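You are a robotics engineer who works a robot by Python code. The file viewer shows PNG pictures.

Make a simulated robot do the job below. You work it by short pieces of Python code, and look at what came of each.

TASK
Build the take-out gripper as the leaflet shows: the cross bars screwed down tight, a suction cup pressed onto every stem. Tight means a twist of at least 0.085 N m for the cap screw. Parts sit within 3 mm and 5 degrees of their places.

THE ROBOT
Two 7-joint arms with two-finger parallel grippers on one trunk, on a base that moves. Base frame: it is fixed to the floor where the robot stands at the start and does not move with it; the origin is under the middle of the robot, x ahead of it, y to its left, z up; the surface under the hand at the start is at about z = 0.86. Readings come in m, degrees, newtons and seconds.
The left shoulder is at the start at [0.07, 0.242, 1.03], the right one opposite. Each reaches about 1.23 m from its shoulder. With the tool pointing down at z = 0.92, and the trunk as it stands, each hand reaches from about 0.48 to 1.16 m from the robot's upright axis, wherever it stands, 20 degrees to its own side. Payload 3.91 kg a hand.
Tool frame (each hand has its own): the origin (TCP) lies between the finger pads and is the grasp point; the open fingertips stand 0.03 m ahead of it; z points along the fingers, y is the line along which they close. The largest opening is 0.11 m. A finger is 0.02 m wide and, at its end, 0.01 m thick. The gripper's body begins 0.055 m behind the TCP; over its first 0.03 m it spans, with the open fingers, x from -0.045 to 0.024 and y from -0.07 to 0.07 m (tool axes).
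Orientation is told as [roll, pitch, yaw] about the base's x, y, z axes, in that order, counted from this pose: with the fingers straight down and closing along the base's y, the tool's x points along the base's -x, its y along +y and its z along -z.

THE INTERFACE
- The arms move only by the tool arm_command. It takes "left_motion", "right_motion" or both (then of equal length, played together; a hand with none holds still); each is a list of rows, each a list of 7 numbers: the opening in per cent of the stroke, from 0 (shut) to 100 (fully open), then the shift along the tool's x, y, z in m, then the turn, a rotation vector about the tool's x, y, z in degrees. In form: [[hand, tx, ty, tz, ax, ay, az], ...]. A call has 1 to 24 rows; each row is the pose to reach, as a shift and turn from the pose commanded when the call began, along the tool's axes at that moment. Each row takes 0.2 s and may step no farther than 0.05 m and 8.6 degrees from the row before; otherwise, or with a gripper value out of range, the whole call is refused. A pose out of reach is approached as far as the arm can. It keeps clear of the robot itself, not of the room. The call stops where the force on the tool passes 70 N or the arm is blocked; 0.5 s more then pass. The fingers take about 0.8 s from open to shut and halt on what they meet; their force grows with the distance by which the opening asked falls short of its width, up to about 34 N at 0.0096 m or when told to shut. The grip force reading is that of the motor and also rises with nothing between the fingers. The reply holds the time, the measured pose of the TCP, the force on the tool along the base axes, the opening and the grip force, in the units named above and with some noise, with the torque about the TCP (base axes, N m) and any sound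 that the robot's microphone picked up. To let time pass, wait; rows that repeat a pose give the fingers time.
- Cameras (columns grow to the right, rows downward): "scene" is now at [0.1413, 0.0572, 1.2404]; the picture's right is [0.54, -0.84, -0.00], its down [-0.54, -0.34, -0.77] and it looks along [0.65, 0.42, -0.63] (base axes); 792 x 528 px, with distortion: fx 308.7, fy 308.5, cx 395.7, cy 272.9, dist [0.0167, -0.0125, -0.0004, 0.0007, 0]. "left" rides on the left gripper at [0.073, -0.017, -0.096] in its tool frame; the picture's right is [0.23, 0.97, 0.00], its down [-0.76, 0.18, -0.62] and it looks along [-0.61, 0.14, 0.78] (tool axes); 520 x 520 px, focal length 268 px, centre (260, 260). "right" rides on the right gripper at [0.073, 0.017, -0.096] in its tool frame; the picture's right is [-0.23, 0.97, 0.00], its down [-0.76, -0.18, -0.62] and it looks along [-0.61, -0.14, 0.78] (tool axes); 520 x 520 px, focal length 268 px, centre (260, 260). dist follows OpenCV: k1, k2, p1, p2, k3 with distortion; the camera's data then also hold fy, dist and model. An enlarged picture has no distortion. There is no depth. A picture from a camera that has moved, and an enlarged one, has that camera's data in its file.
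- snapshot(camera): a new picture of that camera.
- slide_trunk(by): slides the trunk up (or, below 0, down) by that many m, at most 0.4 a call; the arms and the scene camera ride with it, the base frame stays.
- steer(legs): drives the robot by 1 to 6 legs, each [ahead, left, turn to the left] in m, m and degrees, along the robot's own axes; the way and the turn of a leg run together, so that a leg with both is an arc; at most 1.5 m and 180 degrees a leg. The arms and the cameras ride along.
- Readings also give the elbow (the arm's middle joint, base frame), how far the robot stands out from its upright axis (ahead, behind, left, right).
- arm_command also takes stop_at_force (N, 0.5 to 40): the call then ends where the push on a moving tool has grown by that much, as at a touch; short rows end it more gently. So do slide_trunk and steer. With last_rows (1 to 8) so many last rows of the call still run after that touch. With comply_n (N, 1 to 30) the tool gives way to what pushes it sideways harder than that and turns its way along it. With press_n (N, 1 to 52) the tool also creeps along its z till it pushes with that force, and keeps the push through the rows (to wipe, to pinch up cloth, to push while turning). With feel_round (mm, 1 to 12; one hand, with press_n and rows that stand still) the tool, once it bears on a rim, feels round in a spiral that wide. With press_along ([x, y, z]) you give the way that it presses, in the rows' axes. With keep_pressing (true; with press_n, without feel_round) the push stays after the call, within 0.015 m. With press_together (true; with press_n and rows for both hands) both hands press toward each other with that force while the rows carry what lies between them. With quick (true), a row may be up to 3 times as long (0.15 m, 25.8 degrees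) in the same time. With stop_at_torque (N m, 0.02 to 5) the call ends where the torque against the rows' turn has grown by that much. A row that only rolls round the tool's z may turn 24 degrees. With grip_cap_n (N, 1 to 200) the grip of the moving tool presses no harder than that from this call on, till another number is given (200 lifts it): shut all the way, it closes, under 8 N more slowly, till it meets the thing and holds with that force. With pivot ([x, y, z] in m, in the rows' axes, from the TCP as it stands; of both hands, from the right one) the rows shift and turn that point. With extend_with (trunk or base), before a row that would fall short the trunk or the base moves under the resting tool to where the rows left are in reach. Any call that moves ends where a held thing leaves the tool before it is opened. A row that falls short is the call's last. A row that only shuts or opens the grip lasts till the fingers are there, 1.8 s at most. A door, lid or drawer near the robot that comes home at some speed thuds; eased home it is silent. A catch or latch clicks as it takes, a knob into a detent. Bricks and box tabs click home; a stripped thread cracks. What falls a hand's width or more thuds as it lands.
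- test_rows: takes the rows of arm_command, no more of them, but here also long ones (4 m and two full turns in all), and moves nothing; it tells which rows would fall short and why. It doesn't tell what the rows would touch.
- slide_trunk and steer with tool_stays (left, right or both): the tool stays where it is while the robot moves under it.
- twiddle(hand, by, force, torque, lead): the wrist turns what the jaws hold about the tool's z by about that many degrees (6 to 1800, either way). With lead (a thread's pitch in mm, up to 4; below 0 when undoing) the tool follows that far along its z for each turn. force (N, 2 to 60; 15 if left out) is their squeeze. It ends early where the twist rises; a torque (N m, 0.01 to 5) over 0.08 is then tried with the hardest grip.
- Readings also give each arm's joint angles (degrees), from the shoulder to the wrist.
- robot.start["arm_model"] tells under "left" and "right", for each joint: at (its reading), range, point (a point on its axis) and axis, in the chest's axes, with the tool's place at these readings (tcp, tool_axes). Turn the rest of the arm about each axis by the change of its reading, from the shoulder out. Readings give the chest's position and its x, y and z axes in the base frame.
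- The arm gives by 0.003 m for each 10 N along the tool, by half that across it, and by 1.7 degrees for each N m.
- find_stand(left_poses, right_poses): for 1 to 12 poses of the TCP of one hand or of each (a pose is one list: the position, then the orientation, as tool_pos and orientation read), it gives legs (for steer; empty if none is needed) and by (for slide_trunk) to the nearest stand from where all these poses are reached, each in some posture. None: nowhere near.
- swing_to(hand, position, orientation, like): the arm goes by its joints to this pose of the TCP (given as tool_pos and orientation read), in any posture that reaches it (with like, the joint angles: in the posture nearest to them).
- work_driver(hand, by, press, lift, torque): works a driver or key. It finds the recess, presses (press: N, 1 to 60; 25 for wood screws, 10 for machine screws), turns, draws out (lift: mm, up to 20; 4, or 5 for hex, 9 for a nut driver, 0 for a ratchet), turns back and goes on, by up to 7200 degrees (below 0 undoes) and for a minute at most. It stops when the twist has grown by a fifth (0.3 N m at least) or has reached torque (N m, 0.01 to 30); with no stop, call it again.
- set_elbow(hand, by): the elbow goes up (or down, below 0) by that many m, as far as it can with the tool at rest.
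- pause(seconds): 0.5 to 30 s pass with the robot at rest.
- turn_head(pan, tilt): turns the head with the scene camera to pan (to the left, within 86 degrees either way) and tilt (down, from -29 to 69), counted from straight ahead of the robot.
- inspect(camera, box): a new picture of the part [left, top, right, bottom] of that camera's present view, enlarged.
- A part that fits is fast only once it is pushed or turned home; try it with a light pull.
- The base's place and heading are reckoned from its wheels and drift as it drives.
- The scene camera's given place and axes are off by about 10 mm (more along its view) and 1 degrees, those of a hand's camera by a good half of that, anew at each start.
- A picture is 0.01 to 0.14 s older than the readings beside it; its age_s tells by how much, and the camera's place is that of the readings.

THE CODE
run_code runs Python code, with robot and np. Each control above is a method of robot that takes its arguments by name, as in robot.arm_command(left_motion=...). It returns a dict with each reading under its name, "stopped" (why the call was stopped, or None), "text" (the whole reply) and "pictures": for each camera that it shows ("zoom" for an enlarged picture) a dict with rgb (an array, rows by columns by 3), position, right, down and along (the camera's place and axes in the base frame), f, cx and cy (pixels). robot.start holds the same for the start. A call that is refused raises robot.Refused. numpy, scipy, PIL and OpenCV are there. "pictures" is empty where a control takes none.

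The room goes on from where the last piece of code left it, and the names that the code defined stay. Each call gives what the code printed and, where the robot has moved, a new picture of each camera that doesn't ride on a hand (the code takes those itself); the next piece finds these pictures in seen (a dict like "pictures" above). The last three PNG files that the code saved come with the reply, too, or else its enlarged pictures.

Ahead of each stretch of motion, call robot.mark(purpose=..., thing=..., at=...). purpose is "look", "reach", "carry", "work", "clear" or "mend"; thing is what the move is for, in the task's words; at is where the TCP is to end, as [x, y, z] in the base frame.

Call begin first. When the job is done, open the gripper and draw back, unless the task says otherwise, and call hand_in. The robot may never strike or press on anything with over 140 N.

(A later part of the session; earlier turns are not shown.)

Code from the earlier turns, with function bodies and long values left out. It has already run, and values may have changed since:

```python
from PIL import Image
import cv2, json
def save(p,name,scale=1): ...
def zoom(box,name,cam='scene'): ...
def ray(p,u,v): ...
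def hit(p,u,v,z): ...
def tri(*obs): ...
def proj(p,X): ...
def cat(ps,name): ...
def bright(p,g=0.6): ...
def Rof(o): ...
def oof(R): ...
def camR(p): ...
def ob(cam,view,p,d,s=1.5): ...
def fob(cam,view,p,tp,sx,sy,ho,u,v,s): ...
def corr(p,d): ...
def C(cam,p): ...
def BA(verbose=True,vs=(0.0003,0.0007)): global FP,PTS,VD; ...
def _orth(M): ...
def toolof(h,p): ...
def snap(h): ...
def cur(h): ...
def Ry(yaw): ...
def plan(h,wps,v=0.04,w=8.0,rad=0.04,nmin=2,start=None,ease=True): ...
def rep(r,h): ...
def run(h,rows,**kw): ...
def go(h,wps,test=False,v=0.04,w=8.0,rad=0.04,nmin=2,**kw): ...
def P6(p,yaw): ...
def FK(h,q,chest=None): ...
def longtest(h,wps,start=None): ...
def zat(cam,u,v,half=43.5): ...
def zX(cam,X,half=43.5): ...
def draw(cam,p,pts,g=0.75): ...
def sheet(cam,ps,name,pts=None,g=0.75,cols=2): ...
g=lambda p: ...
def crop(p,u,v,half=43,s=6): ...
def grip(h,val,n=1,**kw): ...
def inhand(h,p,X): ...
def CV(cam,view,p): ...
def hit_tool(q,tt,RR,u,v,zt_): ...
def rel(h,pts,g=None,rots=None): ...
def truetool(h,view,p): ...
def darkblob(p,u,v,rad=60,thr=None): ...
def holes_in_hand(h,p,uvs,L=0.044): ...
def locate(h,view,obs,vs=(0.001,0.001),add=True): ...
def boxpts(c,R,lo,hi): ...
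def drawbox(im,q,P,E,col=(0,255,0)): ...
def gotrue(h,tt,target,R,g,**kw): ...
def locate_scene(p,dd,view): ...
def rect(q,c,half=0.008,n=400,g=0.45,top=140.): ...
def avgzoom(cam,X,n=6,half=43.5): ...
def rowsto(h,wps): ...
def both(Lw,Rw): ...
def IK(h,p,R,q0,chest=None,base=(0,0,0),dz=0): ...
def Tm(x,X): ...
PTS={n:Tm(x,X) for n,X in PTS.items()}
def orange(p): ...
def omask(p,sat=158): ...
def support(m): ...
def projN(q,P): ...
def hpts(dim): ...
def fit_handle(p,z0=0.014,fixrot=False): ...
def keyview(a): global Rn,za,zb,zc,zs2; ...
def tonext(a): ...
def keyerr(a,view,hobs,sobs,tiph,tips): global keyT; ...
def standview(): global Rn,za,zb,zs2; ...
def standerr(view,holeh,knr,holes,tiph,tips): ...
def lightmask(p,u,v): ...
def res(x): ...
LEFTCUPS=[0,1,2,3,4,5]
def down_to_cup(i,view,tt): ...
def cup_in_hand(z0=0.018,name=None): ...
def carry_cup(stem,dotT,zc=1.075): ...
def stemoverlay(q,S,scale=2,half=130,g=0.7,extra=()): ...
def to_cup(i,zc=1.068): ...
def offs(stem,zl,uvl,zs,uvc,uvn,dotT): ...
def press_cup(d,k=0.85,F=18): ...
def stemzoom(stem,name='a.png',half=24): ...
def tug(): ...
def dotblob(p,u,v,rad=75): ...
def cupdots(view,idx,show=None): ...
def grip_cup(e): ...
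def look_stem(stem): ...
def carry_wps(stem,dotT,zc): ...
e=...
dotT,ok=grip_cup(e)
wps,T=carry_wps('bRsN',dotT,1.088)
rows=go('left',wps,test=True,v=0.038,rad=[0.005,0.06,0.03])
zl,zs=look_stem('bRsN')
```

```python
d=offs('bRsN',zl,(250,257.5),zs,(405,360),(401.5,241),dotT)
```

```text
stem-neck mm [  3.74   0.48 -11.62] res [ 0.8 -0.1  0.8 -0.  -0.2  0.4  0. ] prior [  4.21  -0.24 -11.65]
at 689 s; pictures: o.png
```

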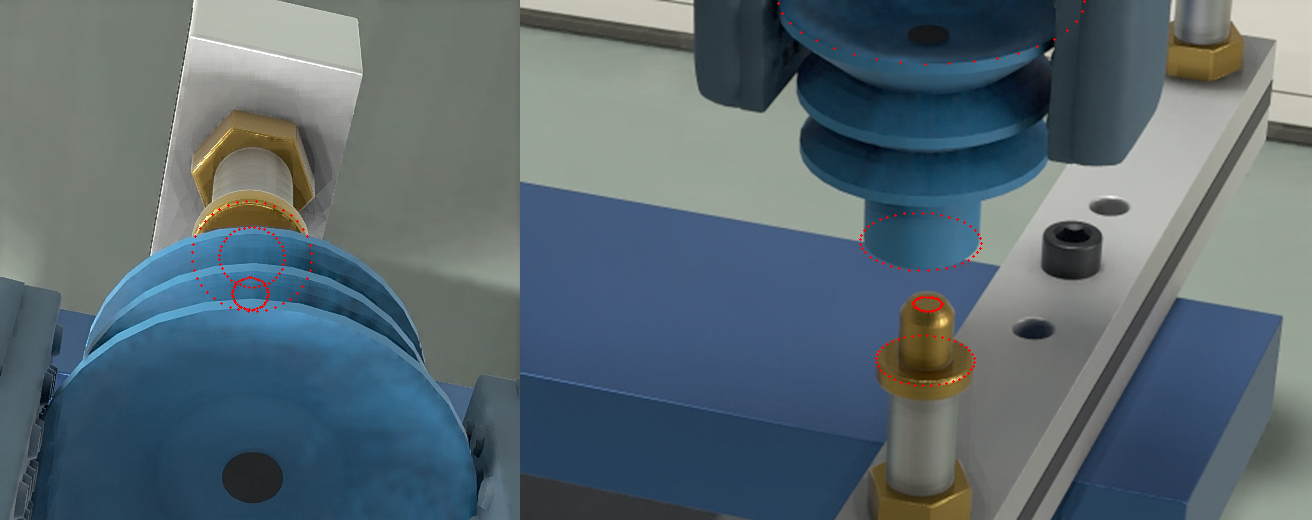

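```python
r=press_cup(d,k=0.75); z=stemzoom('bRsN')
```

```text
left t 691.7 stop: stopped in row 12 (left hand): the force on the tool changed by as much as was asked; the commanded pose now lies on the row's line, as far along as the tool got | cam-tcp [0.4863 0.2667 1.0254] [ 0.28  0.11 10.52] | read [0.4868, 0.2681, 1.026] [0.3, 0.0, 10.5] F [-2.7, 2.8, 2.7] T [-0.01, 0.04, 0.03] w 0.0381 gf 33.4 J [-20.4, 134.0, 35.7, 132.8, 125.8, -68.9, 68.0]
    left joints allow a turn about the tool's z of: [250.0, -110.0] / heard: snap / stops so far: 1 / stopped in row 12 (left hand): the force on the tool changed by as much as was asked; the commanded pose now lies on the row's line, as far along as the tool got
at 692 s; pictures: scene, a.png
```

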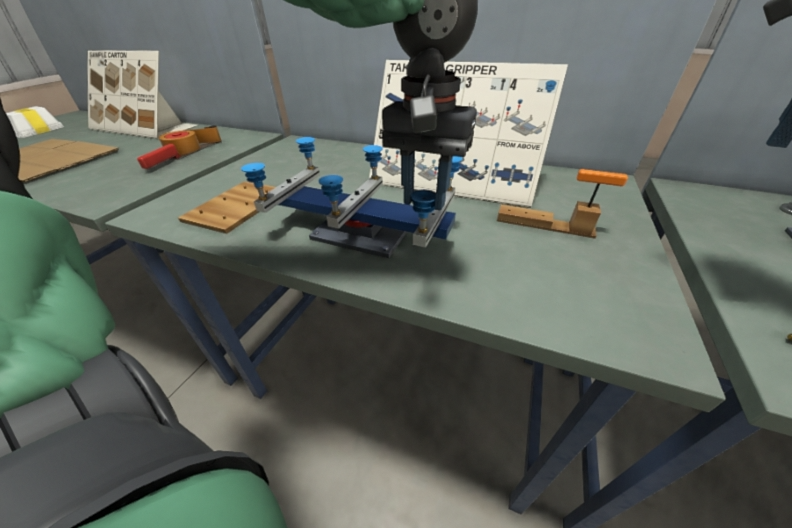

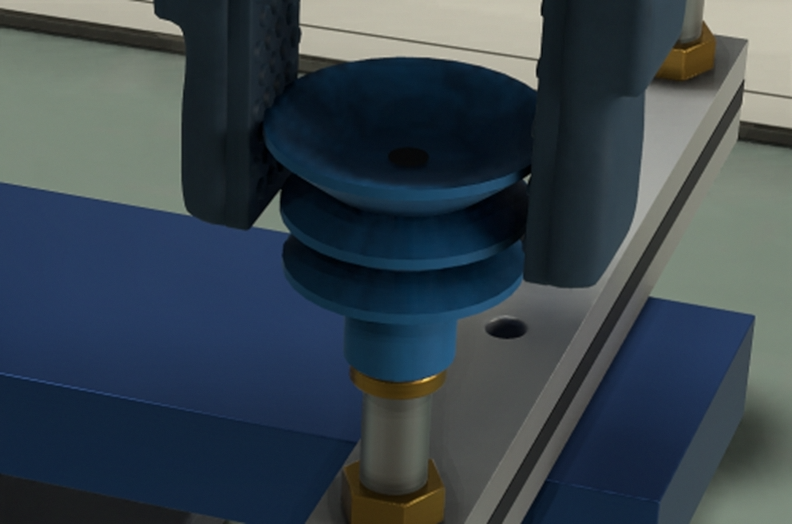

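```python
if tug():
    t,R=cur('left'); end=t+[0,.07,.135]
    robot.mark(purpose='clear',thing='suction cup',at=[float(x) for x in end])
    grip('left',55); t,R=cur('left')
    wps=[(t+[0,0,.08],R,55),(end,R,70)]
    rows=go('left',wps,test=True,v=0.03,rad=0.03)
    if 'every row' in robot.test_rows(left_motion=rows)['text']: r=run('left',rows)
z1=zoom([230,125,400,238],'a.png'); z2=zoom([310,135,480,250],'b.png'); z3=zoom([375,55,575,210],'c.png')
```

```text
left t 693.1 stop: stopped in row 4 (left hand): the force on the tool changed by as much as was asked; the commanded pose now lies on the row's line, as far along as the tool got | cam-tcp [0.4864 0.2667 1.0254] [ 0.25  0.14 10.52] | read [0.4868, 0.2681, 1.026] [0.3, 0.0, 10.5] F [-1.0, 0.6, 1.5] T [-0.01, 0.02, 0.04] w 0.0381 gf 34.0 J [-20.3, 134.0, 35.6, 132.8, 125.8, -68.8, 68.0]
    left joints allow a turn about the tool's z of: [250.0, -110.0] / stops so far: 1 / stopped in row 4 (left hand): the force on the tool changed by as much as was asked; the commanded pose now lies on the row's line, as far along as the tool got
fast: True
left t 694.0 stop: None | cam-tcp [0.4846 0.2658 1.026 ] [-0.11  0.01 10.49] | read [0.487, 0.2669, 1.0263] [-0.3, -0.1, 10.5] F [-0.7, -0.2, -0.1] T [0.03, 0.02, 0.0] w 0.0611 gf 0.1 J [-20.3, 133.8, 35.7, 132.9, 125.8, -68.5, 68.1]
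    left joints allow a turn about the tool's z of: [250.0, -110.0] / stops so far: 1
8 every row is in reach
left t 696.5 stop: None | cam-tcp [0.4884 0.3342 1.1596] [ 0.12 -0.26 10.46] | read [0.4886, 0.3363, 1.1595] [0.1, -0.3, 10.3] F [0.7, 0.5, -0.9] T [-0.05, 0.02, -0.02] w 0.0801 gf 0.1 J [-10.1, 127.8, 36.6, 123.7, 132.4, -85.8, 58.5]
    left joints allow a turn about the tool's z of: [240.0, -130.0] / stops so far: 1
a.png 4.65 times; it has an f, cx and cy of its own (524, 792, 3)
b.png 4.56 times; it has an f, cx and cy of its own (524, 792, 3)
c.png 3.40 times; it has an f, cx and cy of its own (524, 792, 3)
at 696 s; pictures: scene, a.png, b.png, c.png
```

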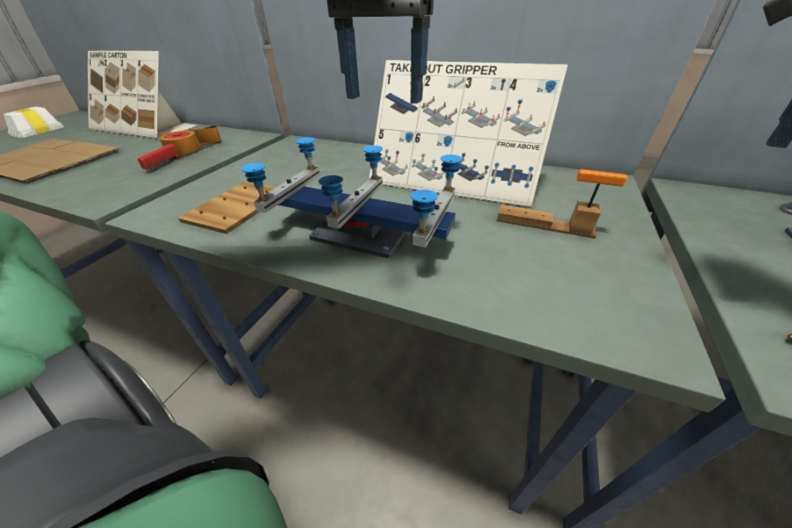

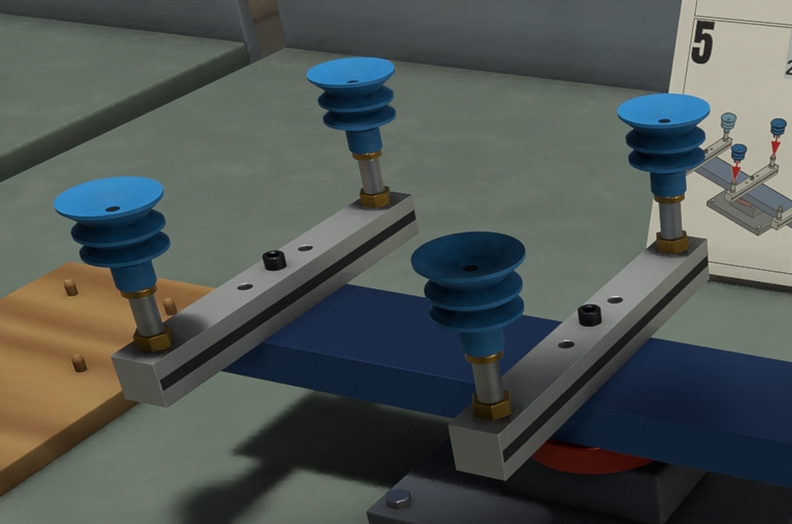

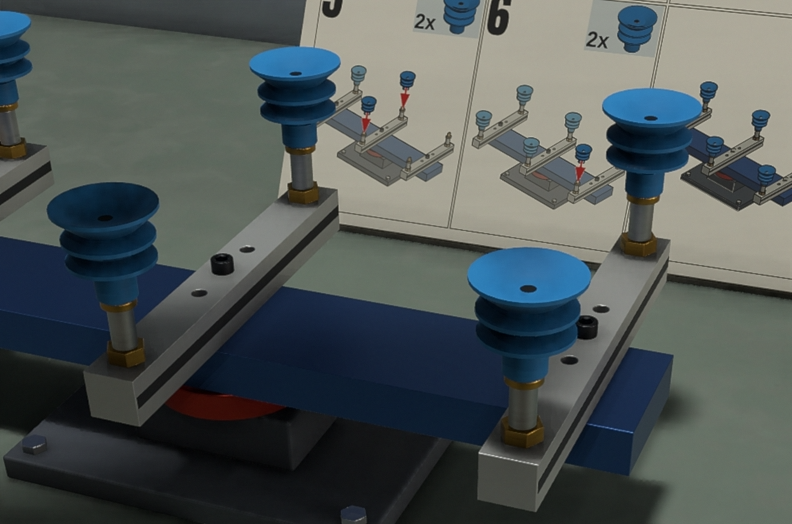

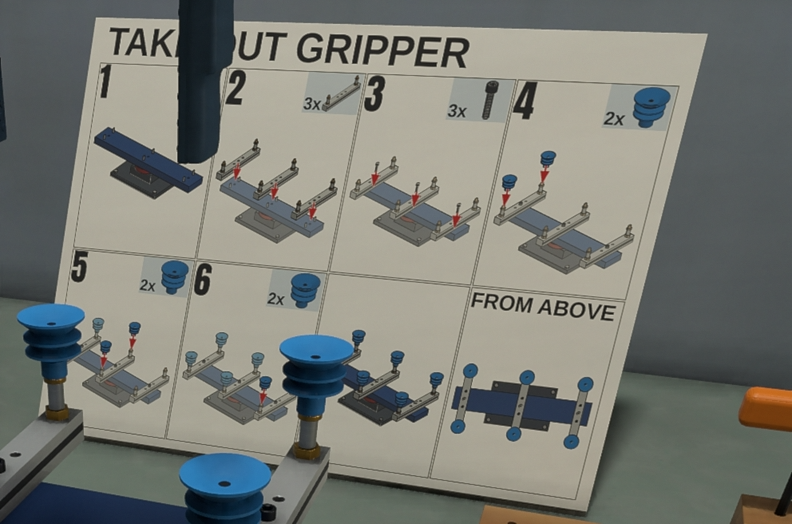

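```python
ps=[zX('scene',PTS[k]-[0,0,.005],18) for k in ['bLsN','bMsN','bRsN','bLsF','bMsF','bRsF']]+[zX('scene',PTS[k],14) for k in ['headL','headM','headR']]
ims=[cv2.resize((255*(p['rgb']/255.)**.75).astype(np.uint8),(480,318),interpolation=cv2.INTER_AREA) for p in ps]
Image.fromarray(np.vstack([np.hstack(ims[i:i+3]) for i in (0,3,6)])).save('a.png')
z=zoom([490,160,640,260],'b.png'); save(snap('left'),'c.png')
```

```text
b.png 5.25 times; it has an f, cx and cy of its own (524, 792, 3)
at 696 s; pictures: a.png, b.png, c.png
```

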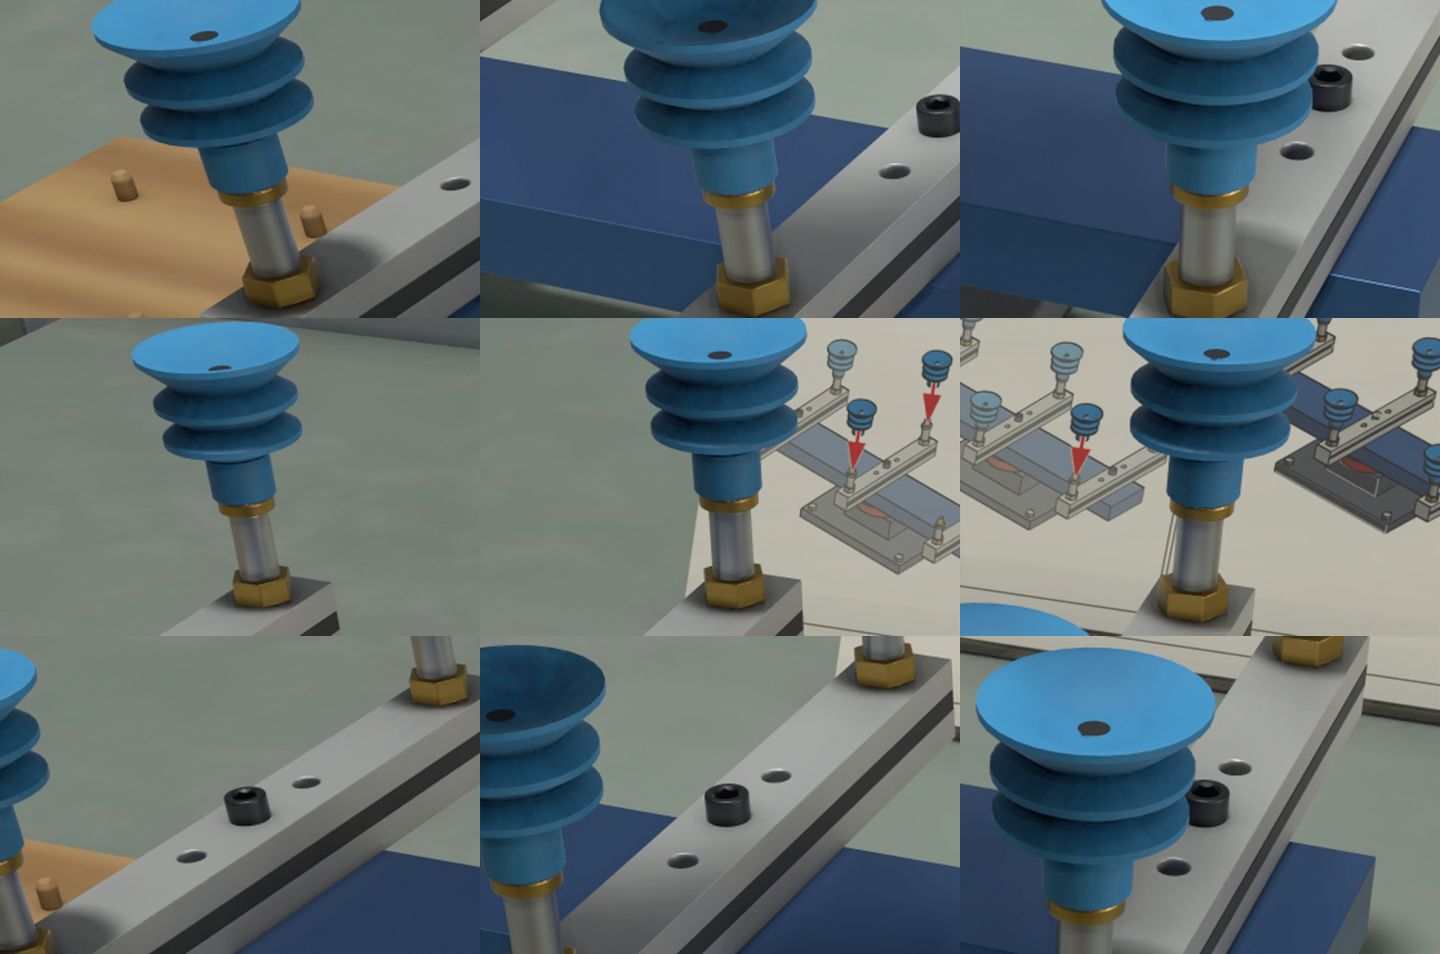

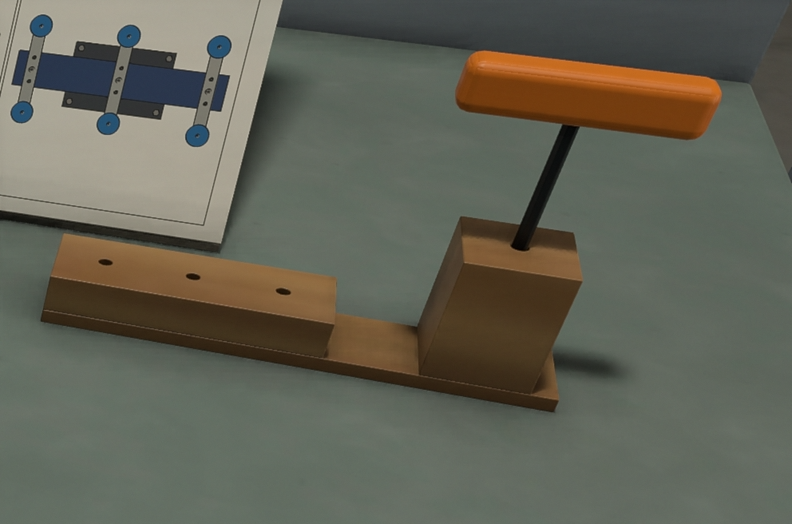

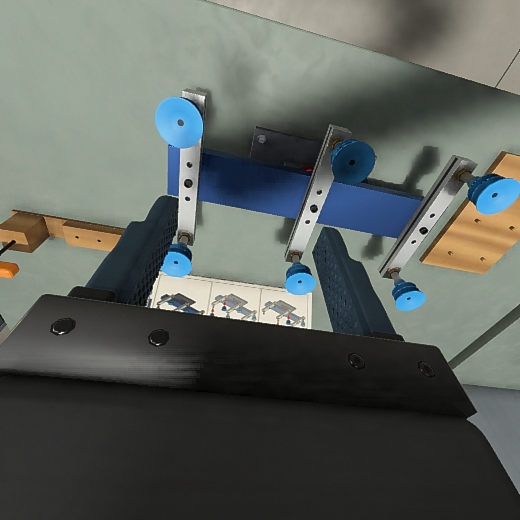

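Request:
hand_in()

```text
Handed in.
```

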